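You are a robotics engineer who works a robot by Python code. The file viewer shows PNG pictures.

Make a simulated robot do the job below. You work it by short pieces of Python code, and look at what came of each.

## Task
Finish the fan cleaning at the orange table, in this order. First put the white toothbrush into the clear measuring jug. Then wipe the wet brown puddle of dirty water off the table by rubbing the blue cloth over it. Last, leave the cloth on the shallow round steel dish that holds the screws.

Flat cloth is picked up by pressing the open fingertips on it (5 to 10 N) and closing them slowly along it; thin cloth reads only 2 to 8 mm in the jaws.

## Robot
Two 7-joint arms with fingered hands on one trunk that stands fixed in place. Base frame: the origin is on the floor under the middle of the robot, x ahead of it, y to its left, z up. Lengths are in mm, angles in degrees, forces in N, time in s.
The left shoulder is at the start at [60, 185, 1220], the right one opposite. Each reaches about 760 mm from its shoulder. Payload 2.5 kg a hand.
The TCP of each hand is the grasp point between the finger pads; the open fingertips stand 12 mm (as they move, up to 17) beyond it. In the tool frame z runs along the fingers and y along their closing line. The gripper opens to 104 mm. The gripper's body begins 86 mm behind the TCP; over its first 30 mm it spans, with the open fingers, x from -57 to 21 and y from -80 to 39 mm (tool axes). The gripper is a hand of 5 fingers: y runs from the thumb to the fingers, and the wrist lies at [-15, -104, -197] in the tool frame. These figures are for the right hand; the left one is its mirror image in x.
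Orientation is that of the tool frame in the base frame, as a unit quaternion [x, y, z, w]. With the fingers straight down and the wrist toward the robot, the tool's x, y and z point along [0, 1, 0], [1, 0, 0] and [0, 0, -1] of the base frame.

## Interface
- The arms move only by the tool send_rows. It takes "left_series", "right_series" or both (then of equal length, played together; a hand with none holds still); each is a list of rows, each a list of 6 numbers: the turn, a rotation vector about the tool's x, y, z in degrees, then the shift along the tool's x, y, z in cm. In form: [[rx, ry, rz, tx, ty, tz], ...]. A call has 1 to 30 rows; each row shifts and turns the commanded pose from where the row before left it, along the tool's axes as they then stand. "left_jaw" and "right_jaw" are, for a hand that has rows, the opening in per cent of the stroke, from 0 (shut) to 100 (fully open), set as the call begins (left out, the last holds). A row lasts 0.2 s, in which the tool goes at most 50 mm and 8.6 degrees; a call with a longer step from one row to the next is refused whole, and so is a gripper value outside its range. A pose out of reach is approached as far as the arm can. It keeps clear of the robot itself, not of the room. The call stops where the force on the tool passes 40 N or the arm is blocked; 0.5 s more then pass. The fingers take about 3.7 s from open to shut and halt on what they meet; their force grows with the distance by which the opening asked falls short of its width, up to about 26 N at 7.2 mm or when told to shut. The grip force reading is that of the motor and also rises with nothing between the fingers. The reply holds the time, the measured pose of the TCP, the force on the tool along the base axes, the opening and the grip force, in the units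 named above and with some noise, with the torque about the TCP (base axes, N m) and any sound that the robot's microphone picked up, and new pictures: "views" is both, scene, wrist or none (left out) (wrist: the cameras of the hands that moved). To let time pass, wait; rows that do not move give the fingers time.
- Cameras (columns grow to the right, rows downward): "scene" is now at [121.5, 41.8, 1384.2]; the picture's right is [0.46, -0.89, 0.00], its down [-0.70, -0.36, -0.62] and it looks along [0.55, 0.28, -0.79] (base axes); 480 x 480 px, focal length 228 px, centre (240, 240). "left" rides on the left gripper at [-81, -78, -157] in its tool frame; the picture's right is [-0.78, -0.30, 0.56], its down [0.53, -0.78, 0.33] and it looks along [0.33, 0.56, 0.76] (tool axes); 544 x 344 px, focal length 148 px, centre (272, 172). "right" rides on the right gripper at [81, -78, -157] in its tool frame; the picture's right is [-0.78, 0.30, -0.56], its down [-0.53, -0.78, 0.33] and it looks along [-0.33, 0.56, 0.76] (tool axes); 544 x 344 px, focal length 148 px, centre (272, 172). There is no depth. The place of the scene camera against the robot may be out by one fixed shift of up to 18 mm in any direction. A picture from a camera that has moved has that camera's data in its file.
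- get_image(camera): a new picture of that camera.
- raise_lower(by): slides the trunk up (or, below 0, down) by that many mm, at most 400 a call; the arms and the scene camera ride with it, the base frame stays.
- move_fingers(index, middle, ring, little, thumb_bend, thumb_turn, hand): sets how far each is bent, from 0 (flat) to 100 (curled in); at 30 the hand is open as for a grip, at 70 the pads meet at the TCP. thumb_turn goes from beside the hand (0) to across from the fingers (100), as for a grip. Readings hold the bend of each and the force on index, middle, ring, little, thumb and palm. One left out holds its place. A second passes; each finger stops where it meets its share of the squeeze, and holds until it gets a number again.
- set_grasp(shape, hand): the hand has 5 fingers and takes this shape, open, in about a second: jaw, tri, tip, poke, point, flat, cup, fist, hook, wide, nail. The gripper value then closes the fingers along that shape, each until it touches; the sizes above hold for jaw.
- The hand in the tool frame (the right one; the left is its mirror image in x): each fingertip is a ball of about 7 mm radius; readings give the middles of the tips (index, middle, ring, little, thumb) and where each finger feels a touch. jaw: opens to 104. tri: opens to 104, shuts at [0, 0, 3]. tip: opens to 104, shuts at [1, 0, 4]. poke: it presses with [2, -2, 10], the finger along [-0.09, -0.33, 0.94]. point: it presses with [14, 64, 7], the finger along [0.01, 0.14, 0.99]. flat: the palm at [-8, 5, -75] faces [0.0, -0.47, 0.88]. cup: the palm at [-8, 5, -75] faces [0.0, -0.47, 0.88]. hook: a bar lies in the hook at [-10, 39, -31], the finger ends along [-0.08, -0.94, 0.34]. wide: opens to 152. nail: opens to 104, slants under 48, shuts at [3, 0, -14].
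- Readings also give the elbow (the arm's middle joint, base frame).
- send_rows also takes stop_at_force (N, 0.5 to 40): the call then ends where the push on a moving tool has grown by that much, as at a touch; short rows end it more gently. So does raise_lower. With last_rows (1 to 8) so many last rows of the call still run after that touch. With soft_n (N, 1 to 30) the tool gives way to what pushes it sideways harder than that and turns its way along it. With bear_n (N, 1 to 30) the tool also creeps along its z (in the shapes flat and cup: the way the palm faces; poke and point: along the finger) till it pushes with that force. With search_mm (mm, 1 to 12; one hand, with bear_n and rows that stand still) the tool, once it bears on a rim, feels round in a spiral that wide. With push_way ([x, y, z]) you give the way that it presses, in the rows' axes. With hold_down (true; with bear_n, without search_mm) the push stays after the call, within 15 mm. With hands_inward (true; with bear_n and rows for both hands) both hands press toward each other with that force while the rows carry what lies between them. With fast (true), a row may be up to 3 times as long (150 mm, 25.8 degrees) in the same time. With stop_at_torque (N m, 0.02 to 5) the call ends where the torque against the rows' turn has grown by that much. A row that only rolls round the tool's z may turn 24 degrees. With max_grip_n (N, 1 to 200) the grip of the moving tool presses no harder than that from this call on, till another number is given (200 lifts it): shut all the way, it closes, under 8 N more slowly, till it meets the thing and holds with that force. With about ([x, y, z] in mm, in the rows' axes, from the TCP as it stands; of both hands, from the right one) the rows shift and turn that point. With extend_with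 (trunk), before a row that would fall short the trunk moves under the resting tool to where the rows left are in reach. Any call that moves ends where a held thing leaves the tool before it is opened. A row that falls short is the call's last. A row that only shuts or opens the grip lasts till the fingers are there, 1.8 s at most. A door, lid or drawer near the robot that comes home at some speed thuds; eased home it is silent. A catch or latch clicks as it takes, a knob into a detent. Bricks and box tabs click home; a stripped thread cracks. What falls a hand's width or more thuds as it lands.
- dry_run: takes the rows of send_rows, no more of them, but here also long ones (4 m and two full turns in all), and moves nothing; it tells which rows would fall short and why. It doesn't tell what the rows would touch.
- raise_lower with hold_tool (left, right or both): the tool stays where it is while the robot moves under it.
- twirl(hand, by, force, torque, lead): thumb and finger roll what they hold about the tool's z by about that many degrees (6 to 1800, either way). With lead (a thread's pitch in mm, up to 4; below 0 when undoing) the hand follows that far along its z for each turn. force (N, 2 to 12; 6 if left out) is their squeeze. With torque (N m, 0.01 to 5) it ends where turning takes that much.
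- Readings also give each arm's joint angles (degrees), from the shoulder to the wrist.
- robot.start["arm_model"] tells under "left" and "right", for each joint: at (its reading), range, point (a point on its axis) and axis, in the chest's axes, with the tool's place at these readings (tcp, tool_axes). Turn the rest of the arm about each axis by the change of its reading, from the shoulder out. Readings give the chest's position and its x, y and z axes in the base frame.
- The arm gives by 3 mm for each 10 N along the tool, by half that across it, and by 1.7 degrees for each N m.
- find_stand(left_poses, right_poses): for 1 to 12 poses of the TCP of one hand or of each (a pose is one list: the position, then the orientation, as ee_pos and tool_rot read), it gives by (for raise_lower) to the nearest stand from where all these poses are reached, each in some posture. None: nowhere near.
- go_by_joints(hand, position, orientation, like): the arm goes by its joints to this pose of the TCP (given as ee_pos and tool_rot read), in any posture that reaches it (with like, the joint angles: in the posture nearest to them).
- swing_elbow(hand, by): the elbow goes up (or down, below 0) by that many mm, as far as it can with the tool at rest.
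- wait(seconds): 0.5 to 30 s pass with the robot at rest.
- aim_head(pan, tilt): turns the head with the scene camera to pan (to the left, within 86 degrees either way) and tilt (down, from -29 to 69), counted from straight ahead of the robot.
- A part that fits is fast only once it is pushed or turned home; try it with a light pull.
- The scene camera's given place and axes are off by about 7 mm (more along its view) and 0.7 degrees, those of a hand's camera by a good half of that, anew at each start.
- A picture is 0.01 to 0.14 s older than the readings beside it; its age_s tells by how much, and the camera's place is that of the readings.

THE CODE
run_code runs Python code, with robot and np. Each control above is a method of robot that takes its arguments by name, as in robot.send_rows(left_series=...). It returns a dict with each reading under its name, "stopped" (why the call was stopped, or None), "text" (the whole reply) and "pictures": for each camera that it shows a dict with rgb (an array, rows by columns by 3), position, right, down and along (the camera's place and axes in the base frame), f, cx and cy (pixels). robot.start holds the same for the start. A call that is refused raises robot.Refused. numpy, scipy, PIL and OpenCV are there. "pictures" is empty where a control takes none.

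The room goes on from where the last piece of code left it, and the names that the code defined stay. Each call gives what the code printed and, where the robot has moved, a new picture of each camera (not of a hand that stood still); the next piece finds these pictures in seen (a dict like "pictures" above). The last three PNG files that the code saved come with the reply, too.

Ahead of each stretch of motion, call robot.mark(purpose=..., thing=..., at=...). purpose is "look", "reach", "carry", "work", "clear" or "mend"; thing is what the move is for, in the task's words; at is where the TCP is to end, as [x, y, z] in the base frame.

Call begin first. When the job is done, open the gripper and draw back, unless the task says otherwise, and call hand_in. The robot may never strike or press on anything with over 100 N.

Request:
begin()

```text
The code runs in /workdir/runs/start0.
time_s: 0.0
left_ee_pos: [303.6, 383.3, 1059.4]
left_tool_rot: [0.707, 0.707, 0.0, -0.001]
left_contact_force: [0.7, 1.0, 0.0]
left_moment: [-0.01, 0.0, -0.01]
left_gripper_width: 103.7
left_gripper_force: 0.1
left_shape: jaw
left_bend: [30.0, 30.0, 30.0, 30.0, 30.0, 97.0]
left_finger forces: [0.0, 0.0, 0.0, 0.0, 0.1, 0.0]
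left_fingertips: [[-5.7, 58.1, 3.3], [10.6, 59.1, 4.1], [27.4, 60.4, 0.3], [42.7, 57.2, -19.7], [-0.4, -58.8, 1.7]]
left_joint angles: [-18.5, 50.7, 58.7, 130.8, 71.8, -101.2, 5.7]
left_elbow: [21.6, 405.1, 1068.7]
right_ee_pos: [531.7, 1.7, 1146.8]
right_tool_rot: [0.707, 0.708, 0.0, 0.001]
right_contact_force: [-0.5, 0.6, -0.9]
right_moment: [-0.02, -0.02, -0.02]
right_gripper_width: 103.6
right_gripper_force: 0.0
right_shape: jaw
right_bend: [30.0, 30.0, 30.0, 30.0, 30.0, 97.0]
right_finger forces: [0.0, 0.0, 0.0, 0.0, 0.1, 0.1]
right_fingertips: [[5.9, 58.5, 3.1], [-10.8, 58.2, 3.5], [-28.0, 58.7, 0.5], [-44.2, 56.7, -19.7], [-0.4, -60.1, 1.7]]
right_joint angles: [101.7, 16.2, -80.4, 83.1, -114.3, 89.1, -115.0]
right_elbow: [319.4, -241.8, 1274.9]
trunk travel left (down, up): [-615.0, 325.0]
chest position: [-0.0, 0.3, 1219.6]
chest axes: [[1.0, 0.0002, 0.0], [-0.0002, 1.0, 0.0], [0.0, 0.0, 1.0]]
head pan, tilt: [27.1, 51.8]
at 0 s; pictures: scene, right, left
```

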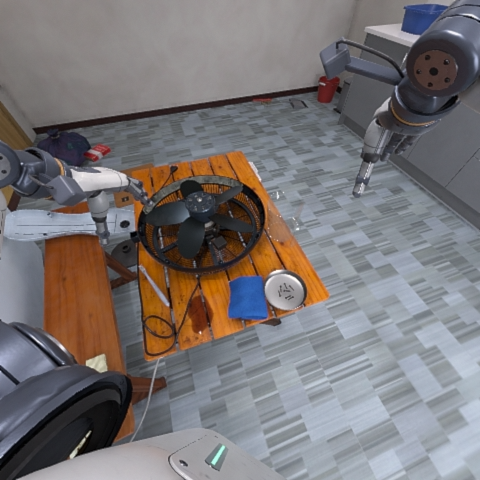

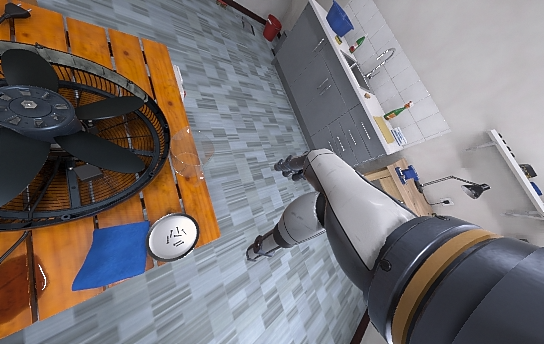

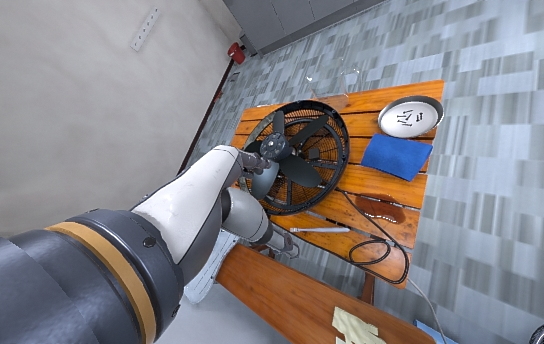

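```python
from PIL import Image
import numpy as np, os
S=robot.start
print(S.keys())
for k,p in S['pictures'].items():
    print(k,{a:(b if a!='rgb' else b.shape) for a,b in p.items()})
print(S['arm_model'])
def crop(p,box,s,name):
    im=Image.fromarray(np.asarray(p['rgb']).astype(np.uint8)).crop(box)
    im=im.resize((im.width*s,im.height*s),Image.BICUBIC); im.save(name)
P0=S['pictures']
crop(P0['scene'],(120,140,340,370),5,'a.png')
crop(P0['left'],(260,50,470,300),5,'b.png')
crop(P0['right'],(0,80,260,344),4,'c.png')
```

```text
dict_keys(['stopped', 'text', 'time_s', 'left_ee_pos', 'left_tool_rot', 'left_contact_force', 'left_moment', 'left_gripper_width', 'left_gripper_force', 'left_shape', 'left_bend', 'left_finger forces', 'left_fingertips', 'left_joint angles', 'left_elbow', 'right_ee_pos', 'right_tool_rot', 'right_contact_force', 'right_moment', 'right_gripper_width', 'right_gripper_force', 'right_shape', 'right_bend', 'right_finger forces', 'right_fingertips', 'right_joint angles', 'right_elbow', 'trunk travel left (down, up)', 'chest position', 'chest axes', 'head pan, tilt', 'pictures', 'arm_model'])
scene {'position': array([ 121.5,   41.8, 1384.2]), 'right': array([ 0.4558, -0.8901,  0.    ]), 'down': array([-0.6992, -0.358 , -0.6188]), 'along': array([ 0.5508,  0.282 , -0.7856]), 'f': 227.9, 'cx': 240.0, 'cy': 240.0, 'age_s': 0.023, 'rgb': (480, 480, 3)}
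right {'position': array([ 454.2,   83.6, 1303.6]), 'right': array([ 0.2962, -0.7761,  0.5568]), 'down': array([-0.7757, -0.5356, -0.334 ]), 'along': array([ 0.5574, -0.333 , -0.7606]), 'f': 147.5, 'cx': 272.0, 'cy': 172.0, 'age_s': 0.03, 'rgb': (344, 544, 3)}
left {'position': array([ 225.2,  301.6, 1216.5]), 'right': array([-0.2968, -0.7767, -0.5556]), 'down': array([-0.7767,  0.5348, -0.3326]), 'along': array([ 0.5554,  0.3328, -0.7621]), 'f': 147.5, 'cx': 272.0, 'cy': 172.0, 'age_s': 0.038, 'rgb': (344, 544, 3)}
{'left': {'at': [-18.47, 50.75, 58.66, 130.83, 71.79, -101.19, 5.7], 'range': [[-66.0, 170.0], [-23.0, 147.0], [-147.0, 147.0], [2.0, 144.0], [-164.0, 164.0], [-115.0, 115.0], [-172.0, 172.0]], 'point': [[60.0, 126.2, 0.0], [60.0, 185.0, 0.0], [43.8, 247.7, -48.6], [19.9, 404.9, -152.8], [81.3, 415.6, -94.1], [198.4, 398.3, 37.2], [231.5, 398.4, -6.7]], 'axis': [[0.0, -1.0, 0.0], [0.9485, 0.0, -0.3168], [0.2004, -0.7744, 0.6002], [0.6825, -0.3291, -0.6526], [-0.6629, 0.0974, -0.7424], [-0.0792, -0.9951, -0.0598], [-0.6018, -0.0001, 0.7987]], 'slides': [False, False, False, False, False, False, False], 'tcp': [302.9, 383.4, -160.1], 'tool_axes': [[-0.0001, 1.0, 0.0], [1.0, 0.0001, -0.0001], [-0.0001, 0.0, -1.0]]}, 'right': {'at': [101.72, 16.2, -80.39, 83.07, -114.28, 89.08, -114.99], 'range': [[-66.0, 170.0], [-23.0, 147.0], [-147.0, 147.0], [2.0, 144.0], [-164.0, 164.0], [-115.0, 115.0], [-172.0, 172.0]], 'point': [[60.0, -126.2, 0.0], [60.0, -185.0, 0.0], [136.2, -207.6, 15.8], [318.6, -241.4, 57.1], [365.6, -173.8, 80.5], [426.9, -13.6, 123.1], [460.0, -13.6, 79.2]], 'axis': [[0.0, -1.0, 0.0], [0.2031, 0.0, -0.9791], [0.9403, -0.2789, 0.1951], [-0.2459, -0.1603, 0.9559], [0.3471, 0.9063, 0.2413], [-0.7239, 0.4224, -0.5455], [0.6018, -0.0001, -0.7987]], 'slides':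 [False, False, False, False, False, False, False], 'tcp': [531.4, 1.4, -74.1], 'tool_axes': [[0.0001, 1.0, 0.0], [1.0, -0.0001, -0.0001], [-0.0001, 0.0, -1.0]]}}
at 0 s; pictures: a.png, b.png, c.png
```

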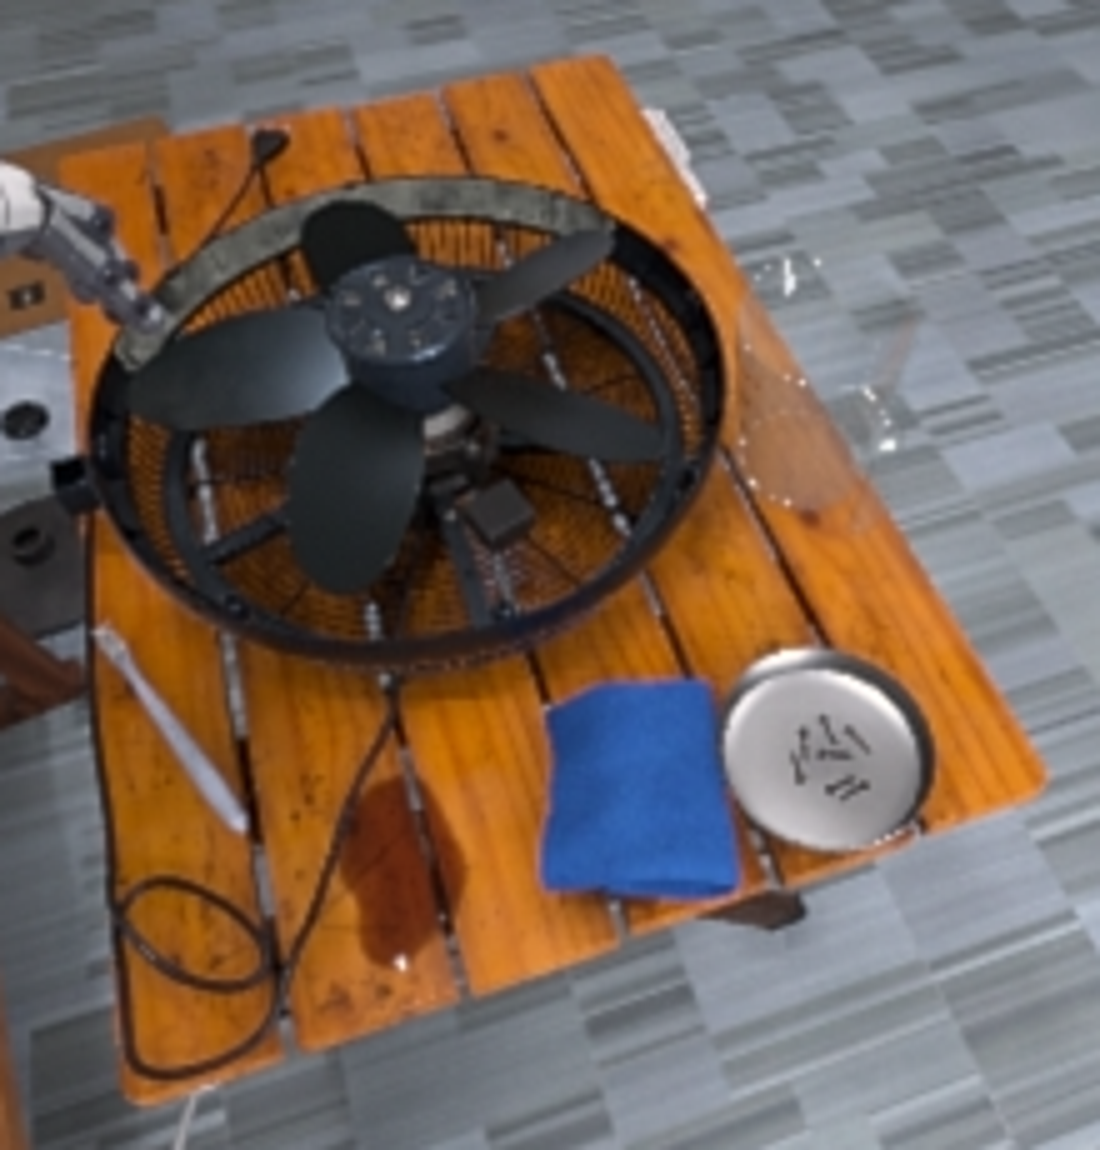

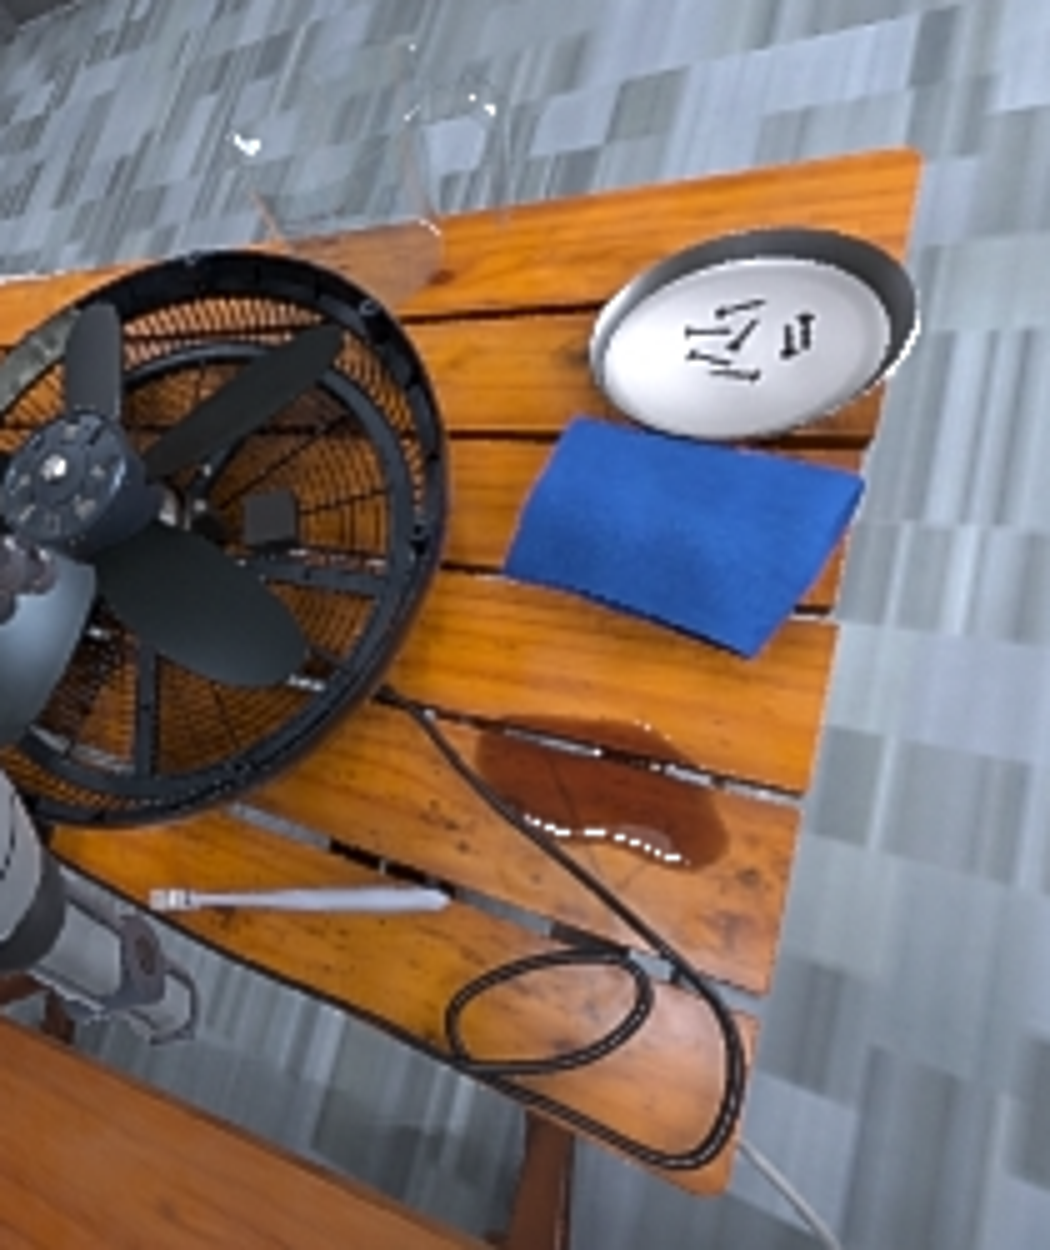

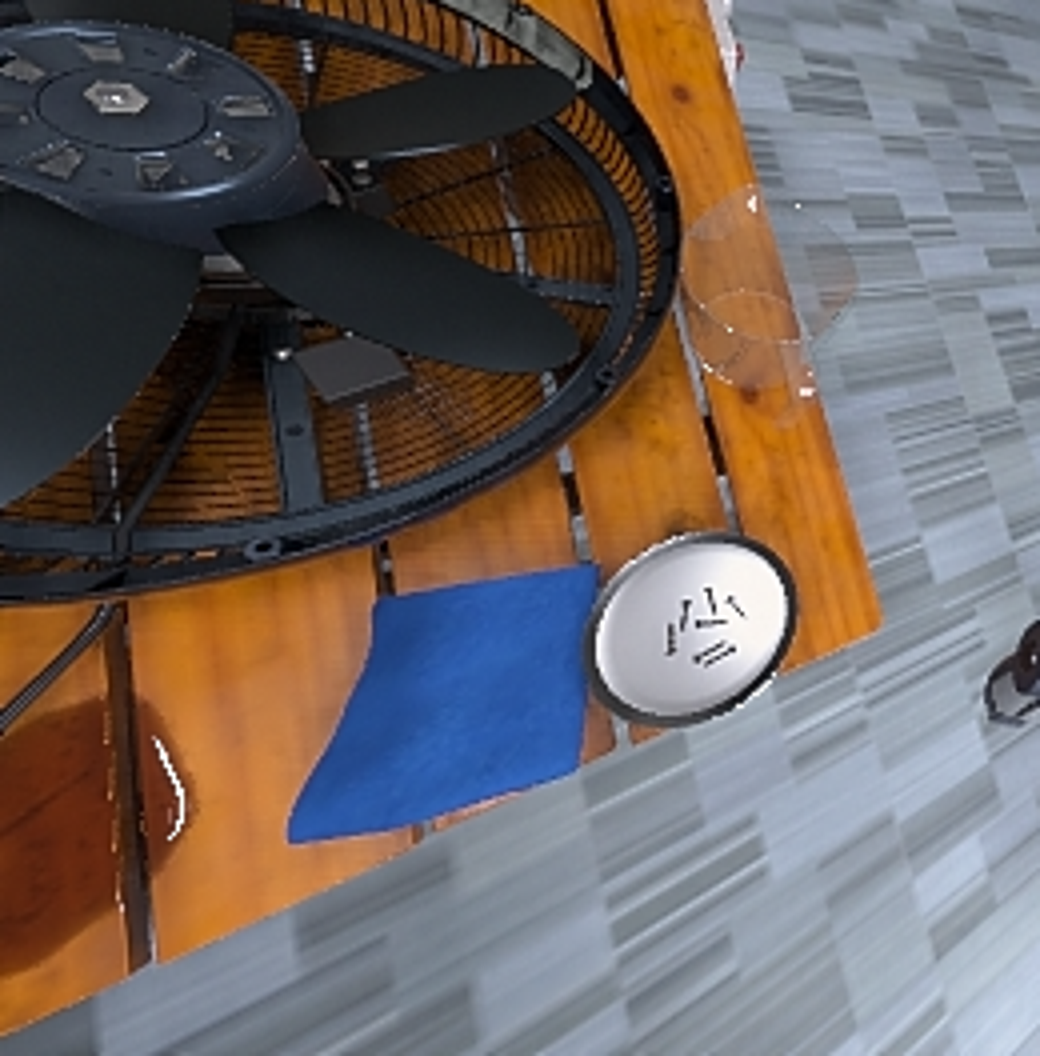

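```python
def ray(p,u,v):
    d=np.array(p['along'])+np.array(p['right'])*(u-p['cx'])/p['f']+np.array(p['down'])*(v-p['cy'])/p['f']
    return np.array(p['position'],float), d/np.linalg.norm(d)
def tri(obs):
    A=np.zeros((3,3));b=np.zeros(3);R=[]
    for p,u,v in obs:
        o,d=ray(p,u,v);M=np.eye(3)-np.outer(d,d);A+=M;b+=M@o;R.append((o,M))
    x=np.linalg.solve(A,b)
    return x.round(1),[round(float(np.linalg.norm(M@(x-o))),1) for o,M in R]
def onz(p,u,v,z):
    o,d=ray(p,u,v);return (o+d*(z-o[2])/d[2]).round(1)
def proj(p,X):
    X=np.asarray(X,float)-p['position'];z=X@p['along']
    return np.stack([p['cx']+p['f']*(X@p['right'])/z,p['cy']+p['f']*(X@p['down'])/z],-1)
sc=lambda x,y:(P0['scene'],120+x/5,140+y/5)
lc=lambda x,y:(P0['left'],260+x/5,50+y/5)
rc=lambda x,y:(P0['right'],x/4,80+y/4)
pts={'cornerNR':[sc(1045,785),lc(916,154),rc(880,628)],
'cornerNL':[sc(128,1102),lc(720,1192)],
'hub':[sc(397,297),lc(55,467),rc(116,98)],
'knot':[sc(808,517),lc(440,275),rc(749,394)],
'clothFR':[sc(710,682),lc(578,418),rc(597,564)],
'clothFL':[sc(548,708),lc(504,574),rc(377,600)],
'clothNL':[sc(543,887),lc(750,657),rc(288,841)],
'clothNR':[sc(738,893),lc(864,480),rc(580,770)],
'brushhead':[sc(102,632),lc(152,900)],
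'brushend':[sc(243,830),lc(450,900)],
'screws':[sc(847,788),lc(798,335),rc(714,654)],
'gapend1':[sc(465,995),lc(800,800),rc(146,965)],
'gapend0':[sc(288,1050),lc(762,1003)],
'spout':[sc(787,275),lc(247,145),rc(753,203)],
'handle':[sc(885,440),lc(488,105),rc(806,390)],
}
for k,o in pts.items(): print(k,tri(o))
```

```text
cornerNR (array([512.2, -70.1, 720.3]), [2.4, 1.3, 2.4])
cornerNL (array([117.3, 321.6, 709.3]), [0.3, 0.3])
hub (array([571.7, 418.8, 875.6]), [4.0, 2.4, 1.8])
knot (array([638.9, 133. , 725.8]), [3.5, 1.3, 2.7])
clothFR (array([476.2, 142.3, 733. ]), [1.9, 1.7, 1.3])
clothFL (array([415. , 228.9, 726.3]), [1.5, 1.6, 0.9])
clothNL (array([307.8, 173. , 747.1]), [0.4, 1.1, 1.4])
clothNR (array([363.9,  73.3, 723.3]), [2.3, 0.8, 1.7])
brushhead (array([336.3, 537.7, 708.3]), [1.5, 1.5])
brushend (array([263.9, 357.4, 717.9]), [0.5, 0.5])
screws (array([450.3,  39.2, 728.7]), [1.7, 1.4, 1.4])
gapend1 (array([245.4, 190.9, 711. ]), [1.1, 0.6, 1.3])
gapend0 (array([176.6, 260.1, 713.2]), [0.3, 0.3])
spout (array([723.7, 200.6, 861.9]), [4.0, 2.7, 2.8])
handle (array([622.2,  93.8, 846.9]), [3.8, 2.3, 3.0])
at 0 s; pictures: none, as the robot has not moved
```

```python
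import cv2
def ortho(p,z,xr,yr,s=2,name=None,grid=50):
    xs=np.arange(xr[1],xr[0],-1/s);ys=np.arange(yr[1],yr[0],-1/s)
    X,Y=np.meshgrid(xs,ys,indexing='ij')
    uv=proj(p,np.stack([X,Y,np.full_like(X,z)],-1)).astype(np.float32)-0.5
    im=cv2.remap(np.asarray(p['rgb']).astype(np.uint8),uv[...,0],uv[...,1],cv2.INTER_CUBIC)
    ov=im.copy()
    for x in range(int(np.ceil(xr[0]/grid))*grid,xr[1],grid):
        r=int((xr[1]-x)*s);cv2.line(ov,(0,r),(im.shape[1],r),(0,255,0),1);cv2.putText(im,str(x),(2,r-2),0,0.45,(255,255,0),1);cv2.putText(ov,str(x),(2,r-2),0,0.45,(255,255,0),1)
    for y in range(int(np.ceil(yr[0]/grid))*grid,yr[1],grid):
        c=int((yr[1]-y)*s);cv2.line(ov,(c,0),(c,im.shape[0]),(0,255,0),1);cv2.putText(im,str(y),(c+2,12),0,0.45,(255,255,0),1);cv2.putText(ov,str(y),(c+2,12),0,0.45,(255,255,0),1)
    im=cv2.addWeighted(im,0.7,ov,0.3,0)
    if name: Image.fromarray(im).save(name)
    return im
def avg(cam,n=6):
    L=[]
    for i in range(n):
        r=robot.get_image(camera=cam);p=r['pictures'][cam];L.append(np.asarray(p['rgb'],float))
    p=dict(p);p['rgb']=np.mean(L,0).round().astype(np.uint8);return p
A0={c:avg(c,4) for c in ['scene','left','right']}
for c,n in zip(A0,'abc'): ortho(A0[c],718,(80,850),(-120,620),1.4,n+'.png')
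```

```text
at 0 s; pictures: a.png, b.png, c.png
```

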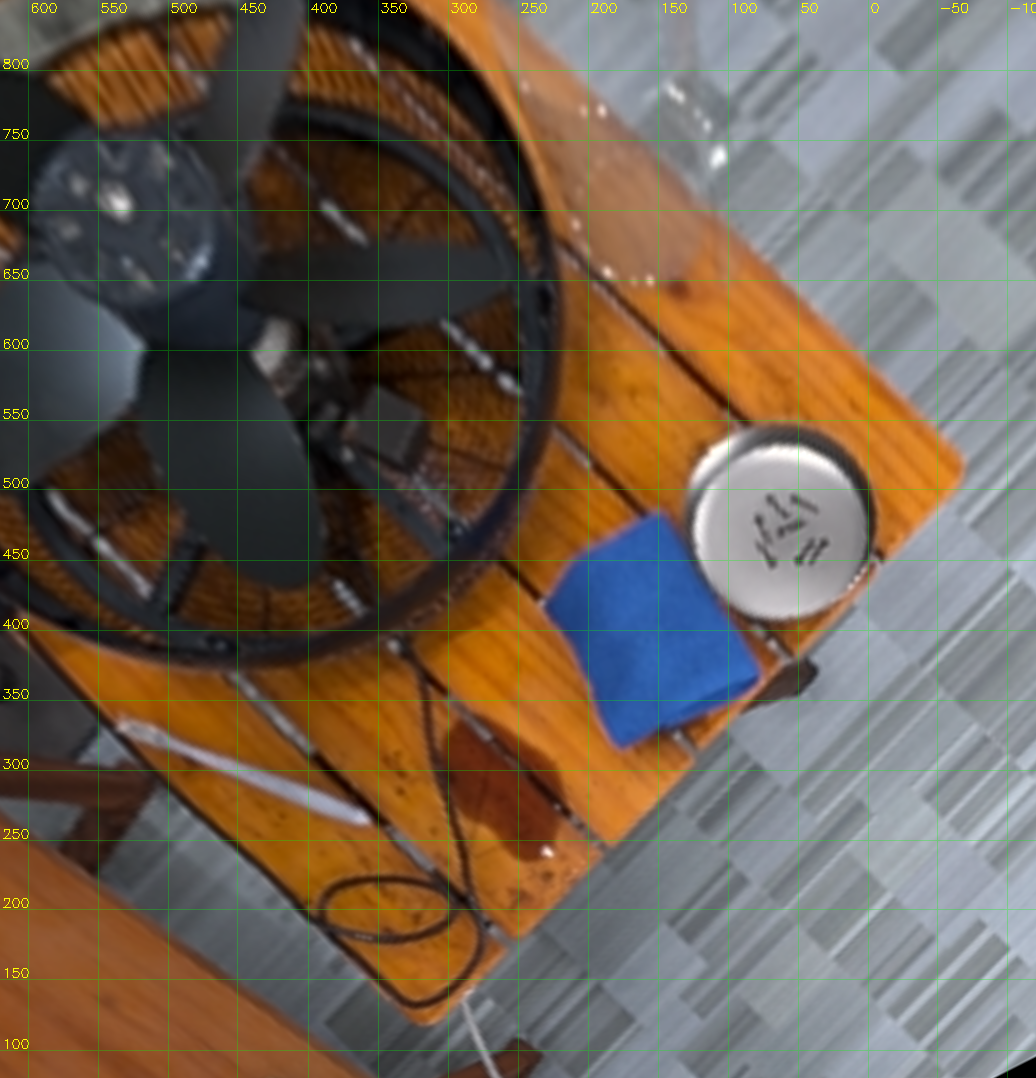

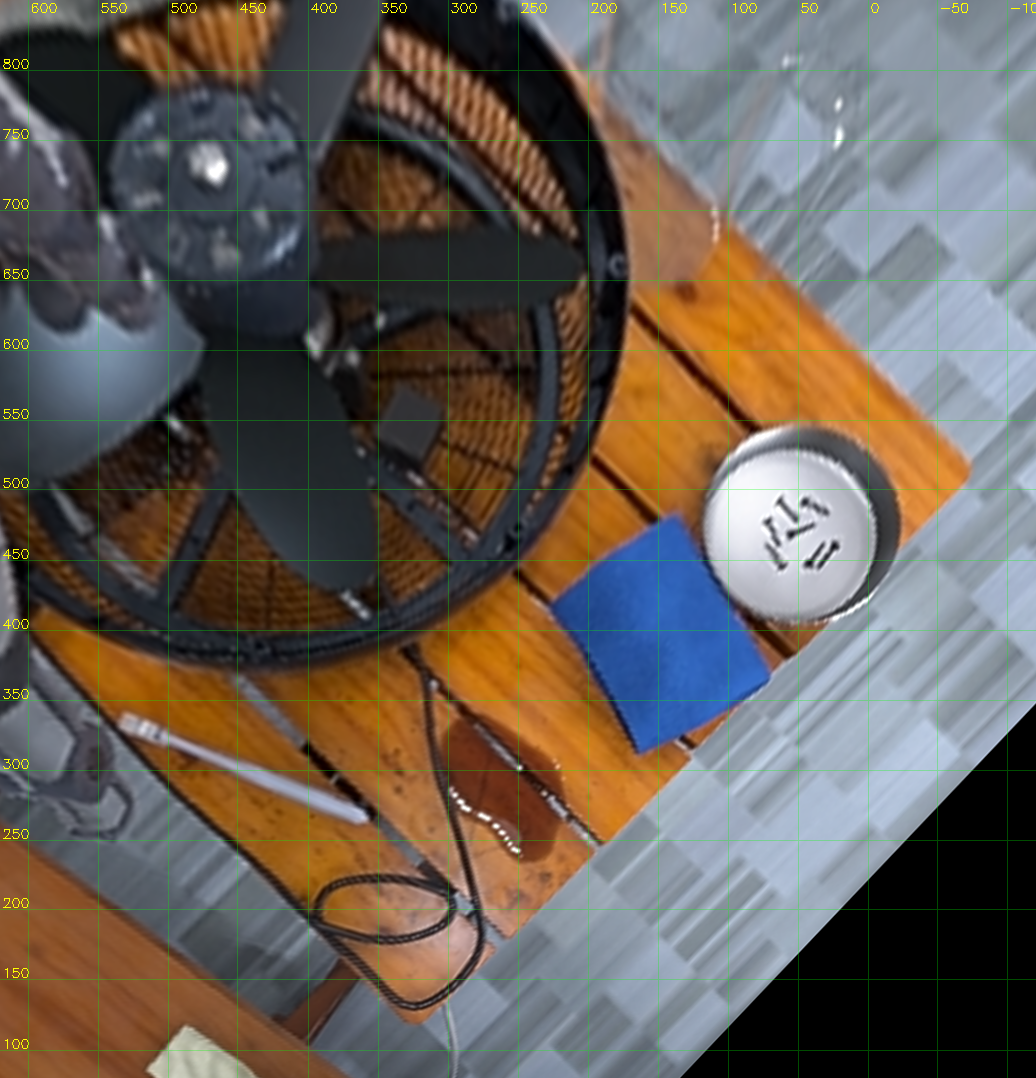

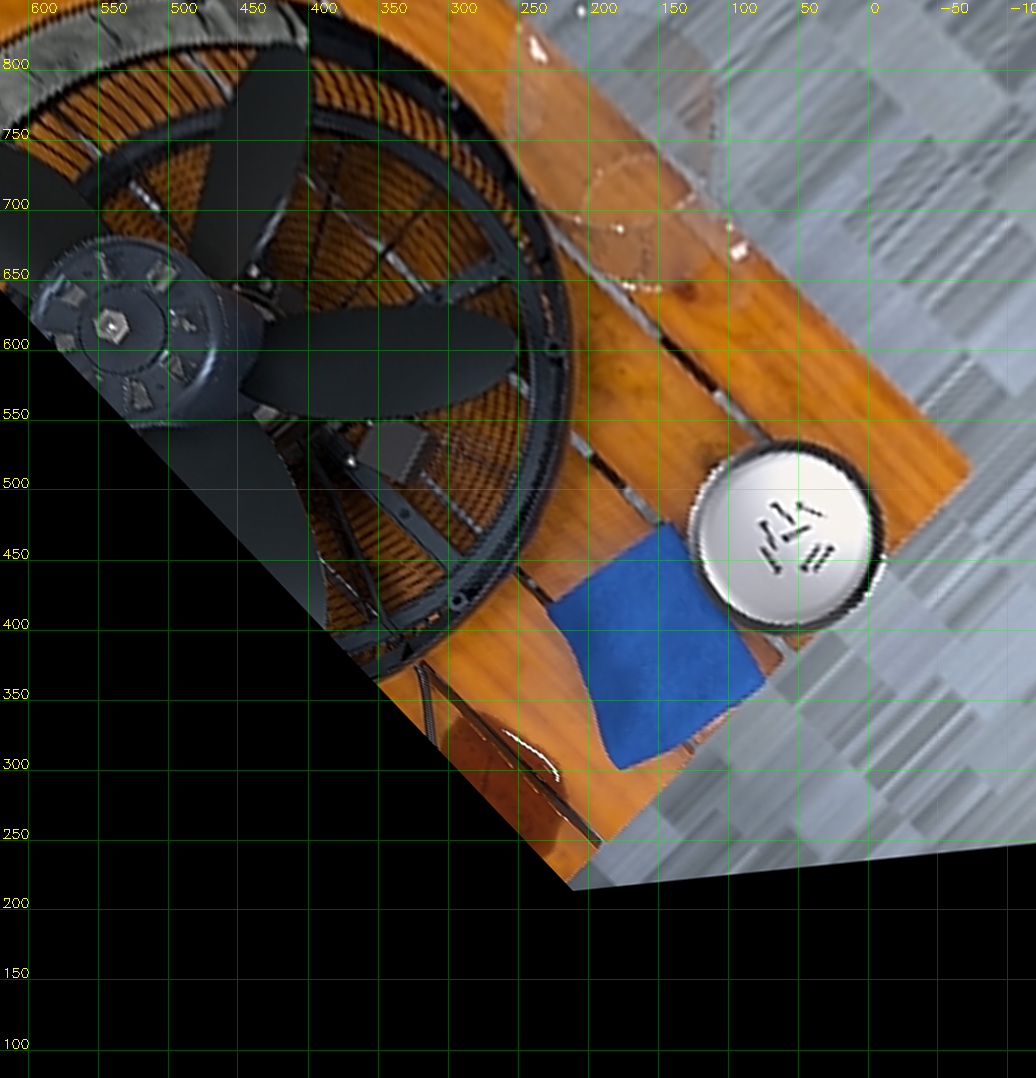

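```python
def cropo(p,box,s,curves=(),name=None,gain=1):
    a=np.asarray(p['rgb']).astype(np.uint8)
    im=Image.fromarray(a).crop(box);im=np.array(im.resize((im.width*s,im.height*s),Image.BICUBIC))
    if gain!=1:
        m=im.mean((0,1));im=np.clip((im-m)*gain+m,0,255).astype(np.uint8)
    for C in curves:
        uv=(proj(p,np.asarray(C,float))-np.array(box[:2]))*s
        for q in uv.reshape(-1,2): cv2.circle(im,(int(q[0]),int(q[1])),2,(0,255,0),-1)
    if name: Image.fromarray(im).save(name)
    return im
def circ(c,r,n=36):
    t=np.linspace(0,2*np.pi,n,endpoint=False);return np.stack([c[0]+r*np.cos(t),c[1]+r*np.sin(t),np.full(n,c[2])],-1)
C=[circ((690,160,720),47,24),circ((690,160,862),57,24)]
for c,b,n in [('scene',(255,175,315,255),'a'),('left',(295,50,370,125),'b'),('right',(160,115,225,195),'c')]:
    Image.fromarray(np.hstack([cropo(A0[c],b,10,gain=1.8),cropo(A0[c],b,10,C,gain=1.8)])).save(n+'.png')
```

```text
at 0 s; pictures: a.png, b.png, c.png
```

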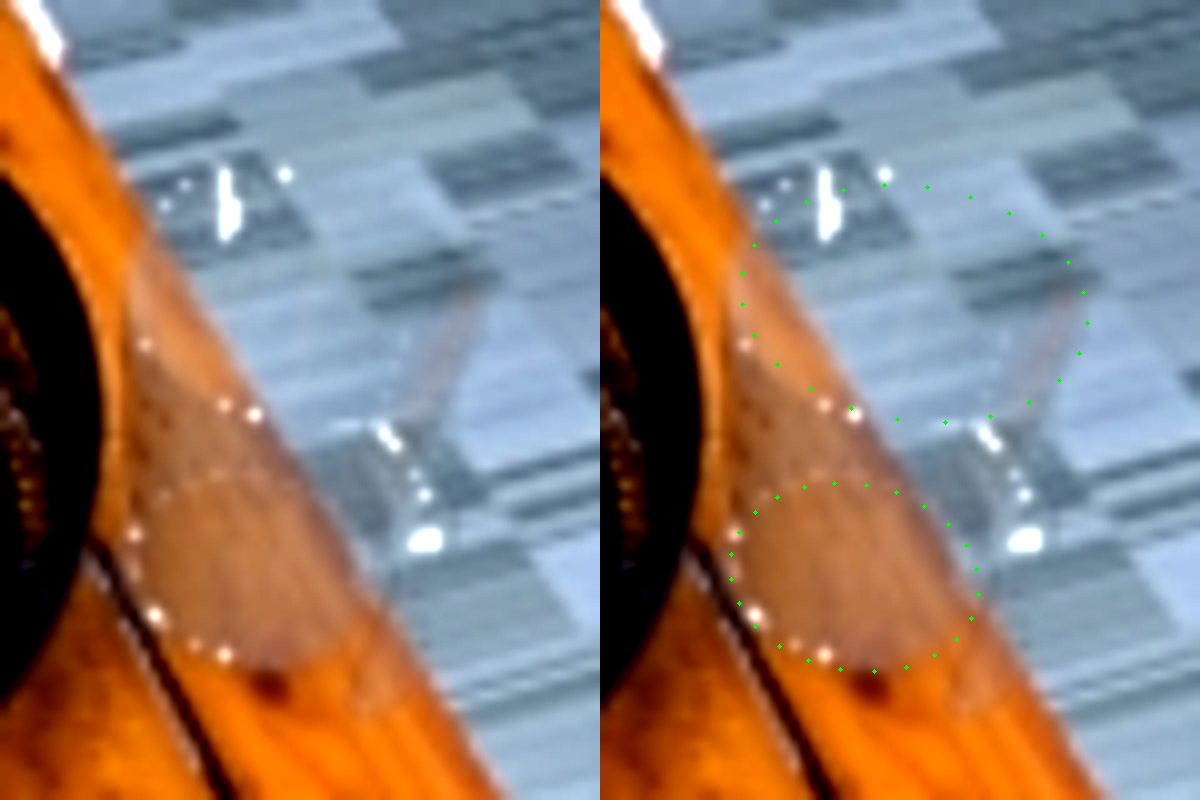

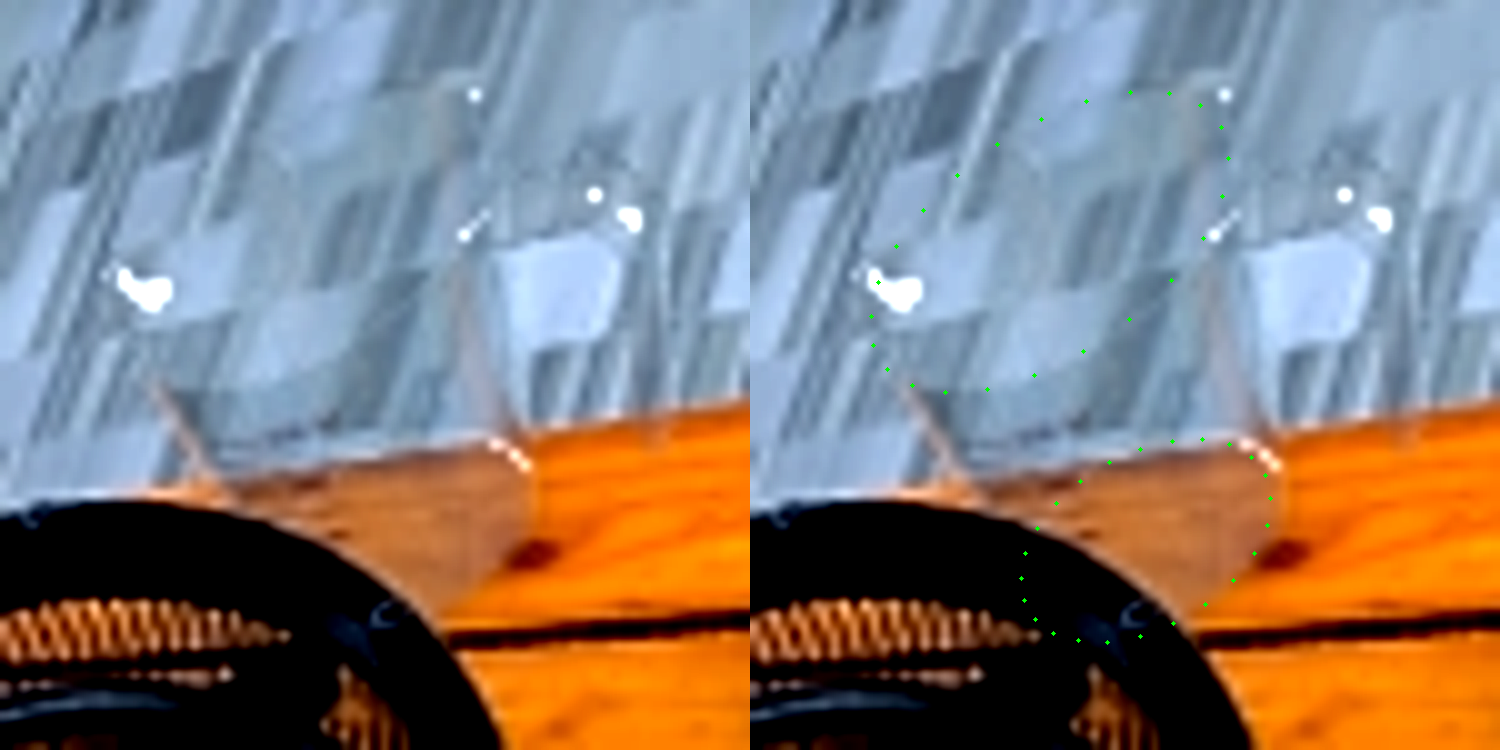

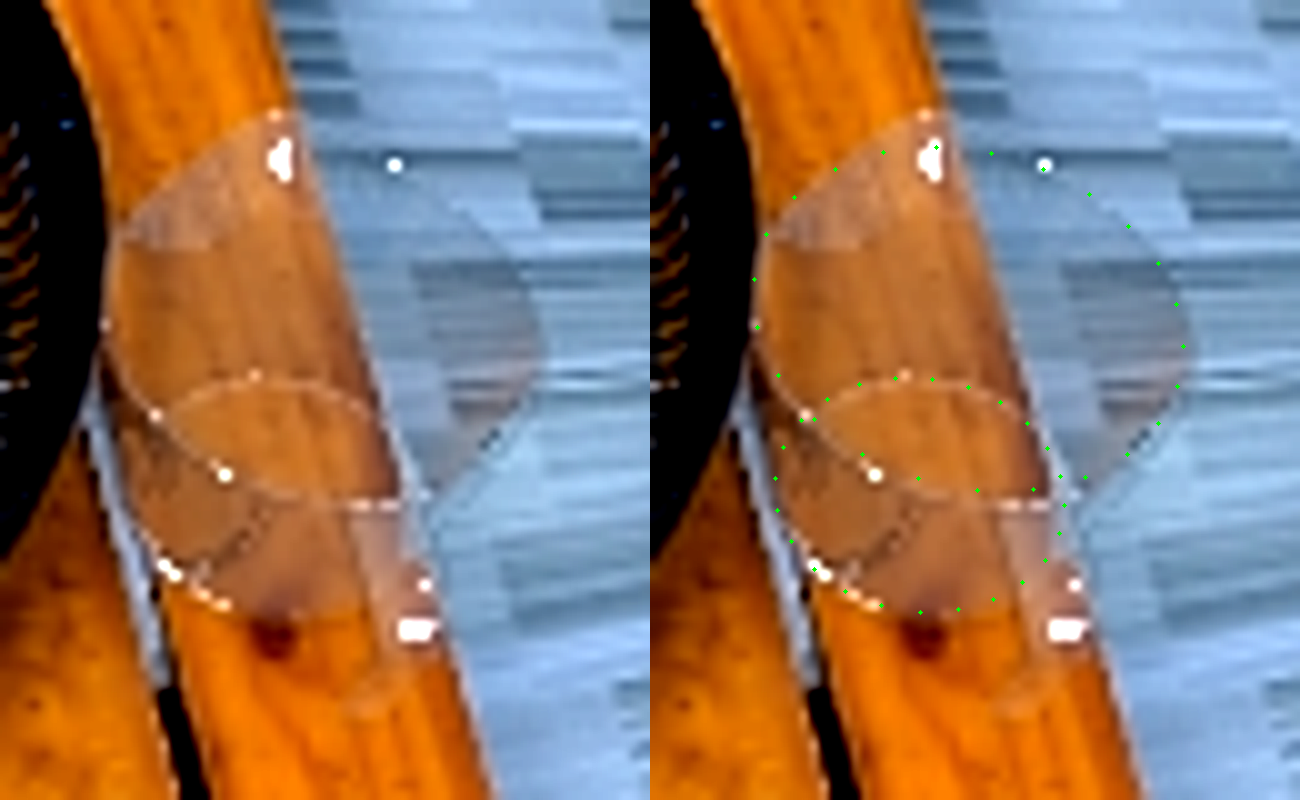

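```python
cropo(A0['left'],(280,180,420,260),10,name='a.png')
Image.fromarray(np.vstack([ortho(A0[c],722,(220,400),(200,570),3.5,grid=20) for c in ['scene','left']])).save('b.png')
Image.fromarray(np.hstack([cropo(A0['scene'],(220,262,310,332),8),cropo(A0['left'],(355,120,445,190),8)])).save('c.png')
```

```text
at 0 s; pictures: a.png, b.png, c.png
```

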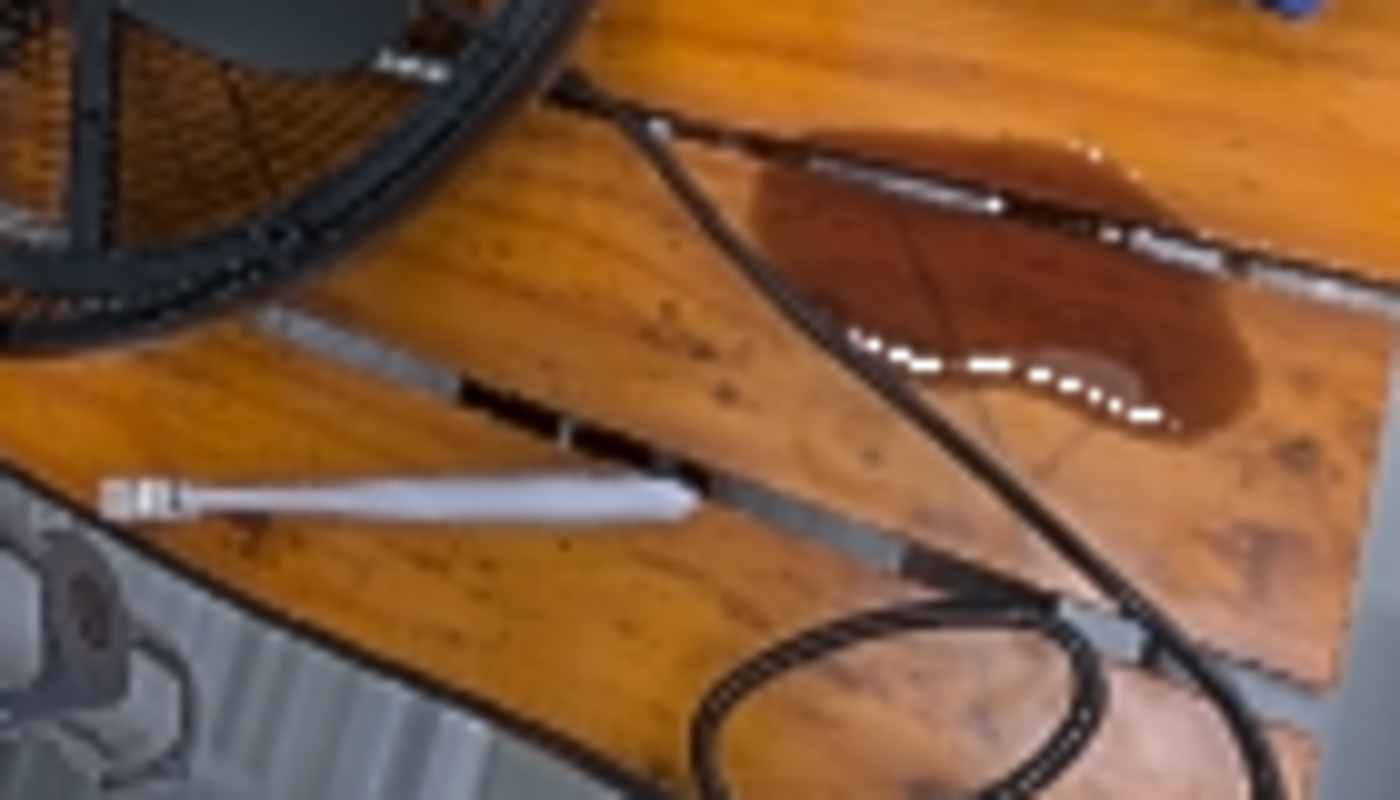

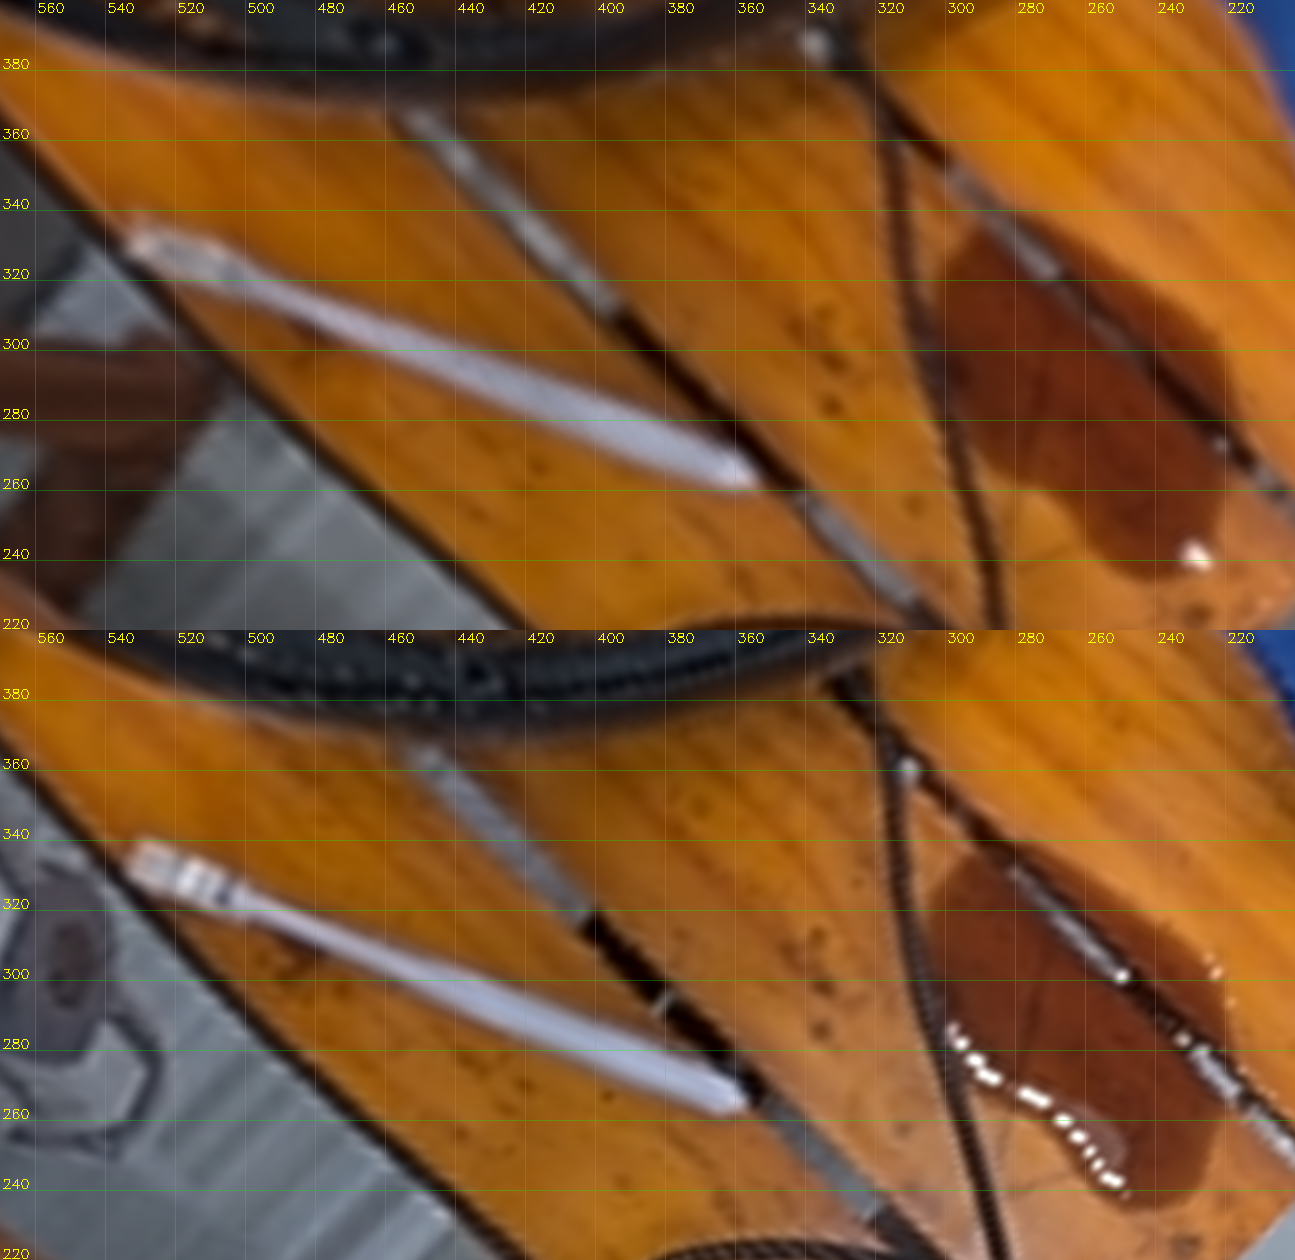

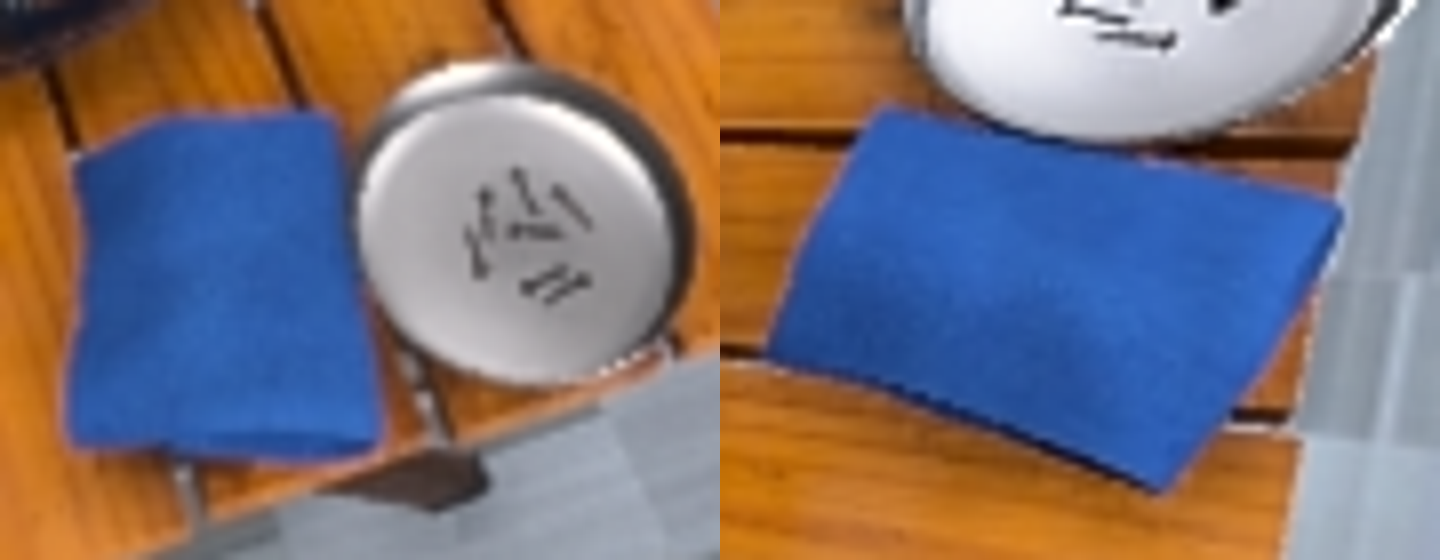

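```python
print('boss1',tri([sc(503,610),lc(420,543),rc(262,547)]))
print('boss2',tri([sc(690,477),lc(367,307),rc(605,378)]))
print('boss0',tri([sc(235,605),lc(232,768)]))
print('bladetip',tri([sc(665,445),lc(335,330),rc(578,352)]))
C=[circ((570,418,790),217,72),circ((570,418,765),217,72),circ((467,58,742),66,24),circ((467,58,720),58,24)]
cropo(A0['scene'],(120,160,320,320),6,C,'a.png')
cropo(A0['left'],(230,80,460,230),6,C,'b.png')
cropo(A0['right'],(0,30,220,280),5,C,'c.png');
```

```text
boss1 (array([425.3, 263.2, 803.7]), [1.3, 2.1, 0.8])
boss2 (array([574.7, 203.3, 810.6]), [6.1, 4.8, 1.9])
boss0 (array([365.7, 420.9, 786.1]), [2.4, 2.4])
bladetip (array([581.5, 226. , 813. ]), [3.5, 2.1, 2.3])
at 0 s; pictures: a.png, b.png, c.png
```

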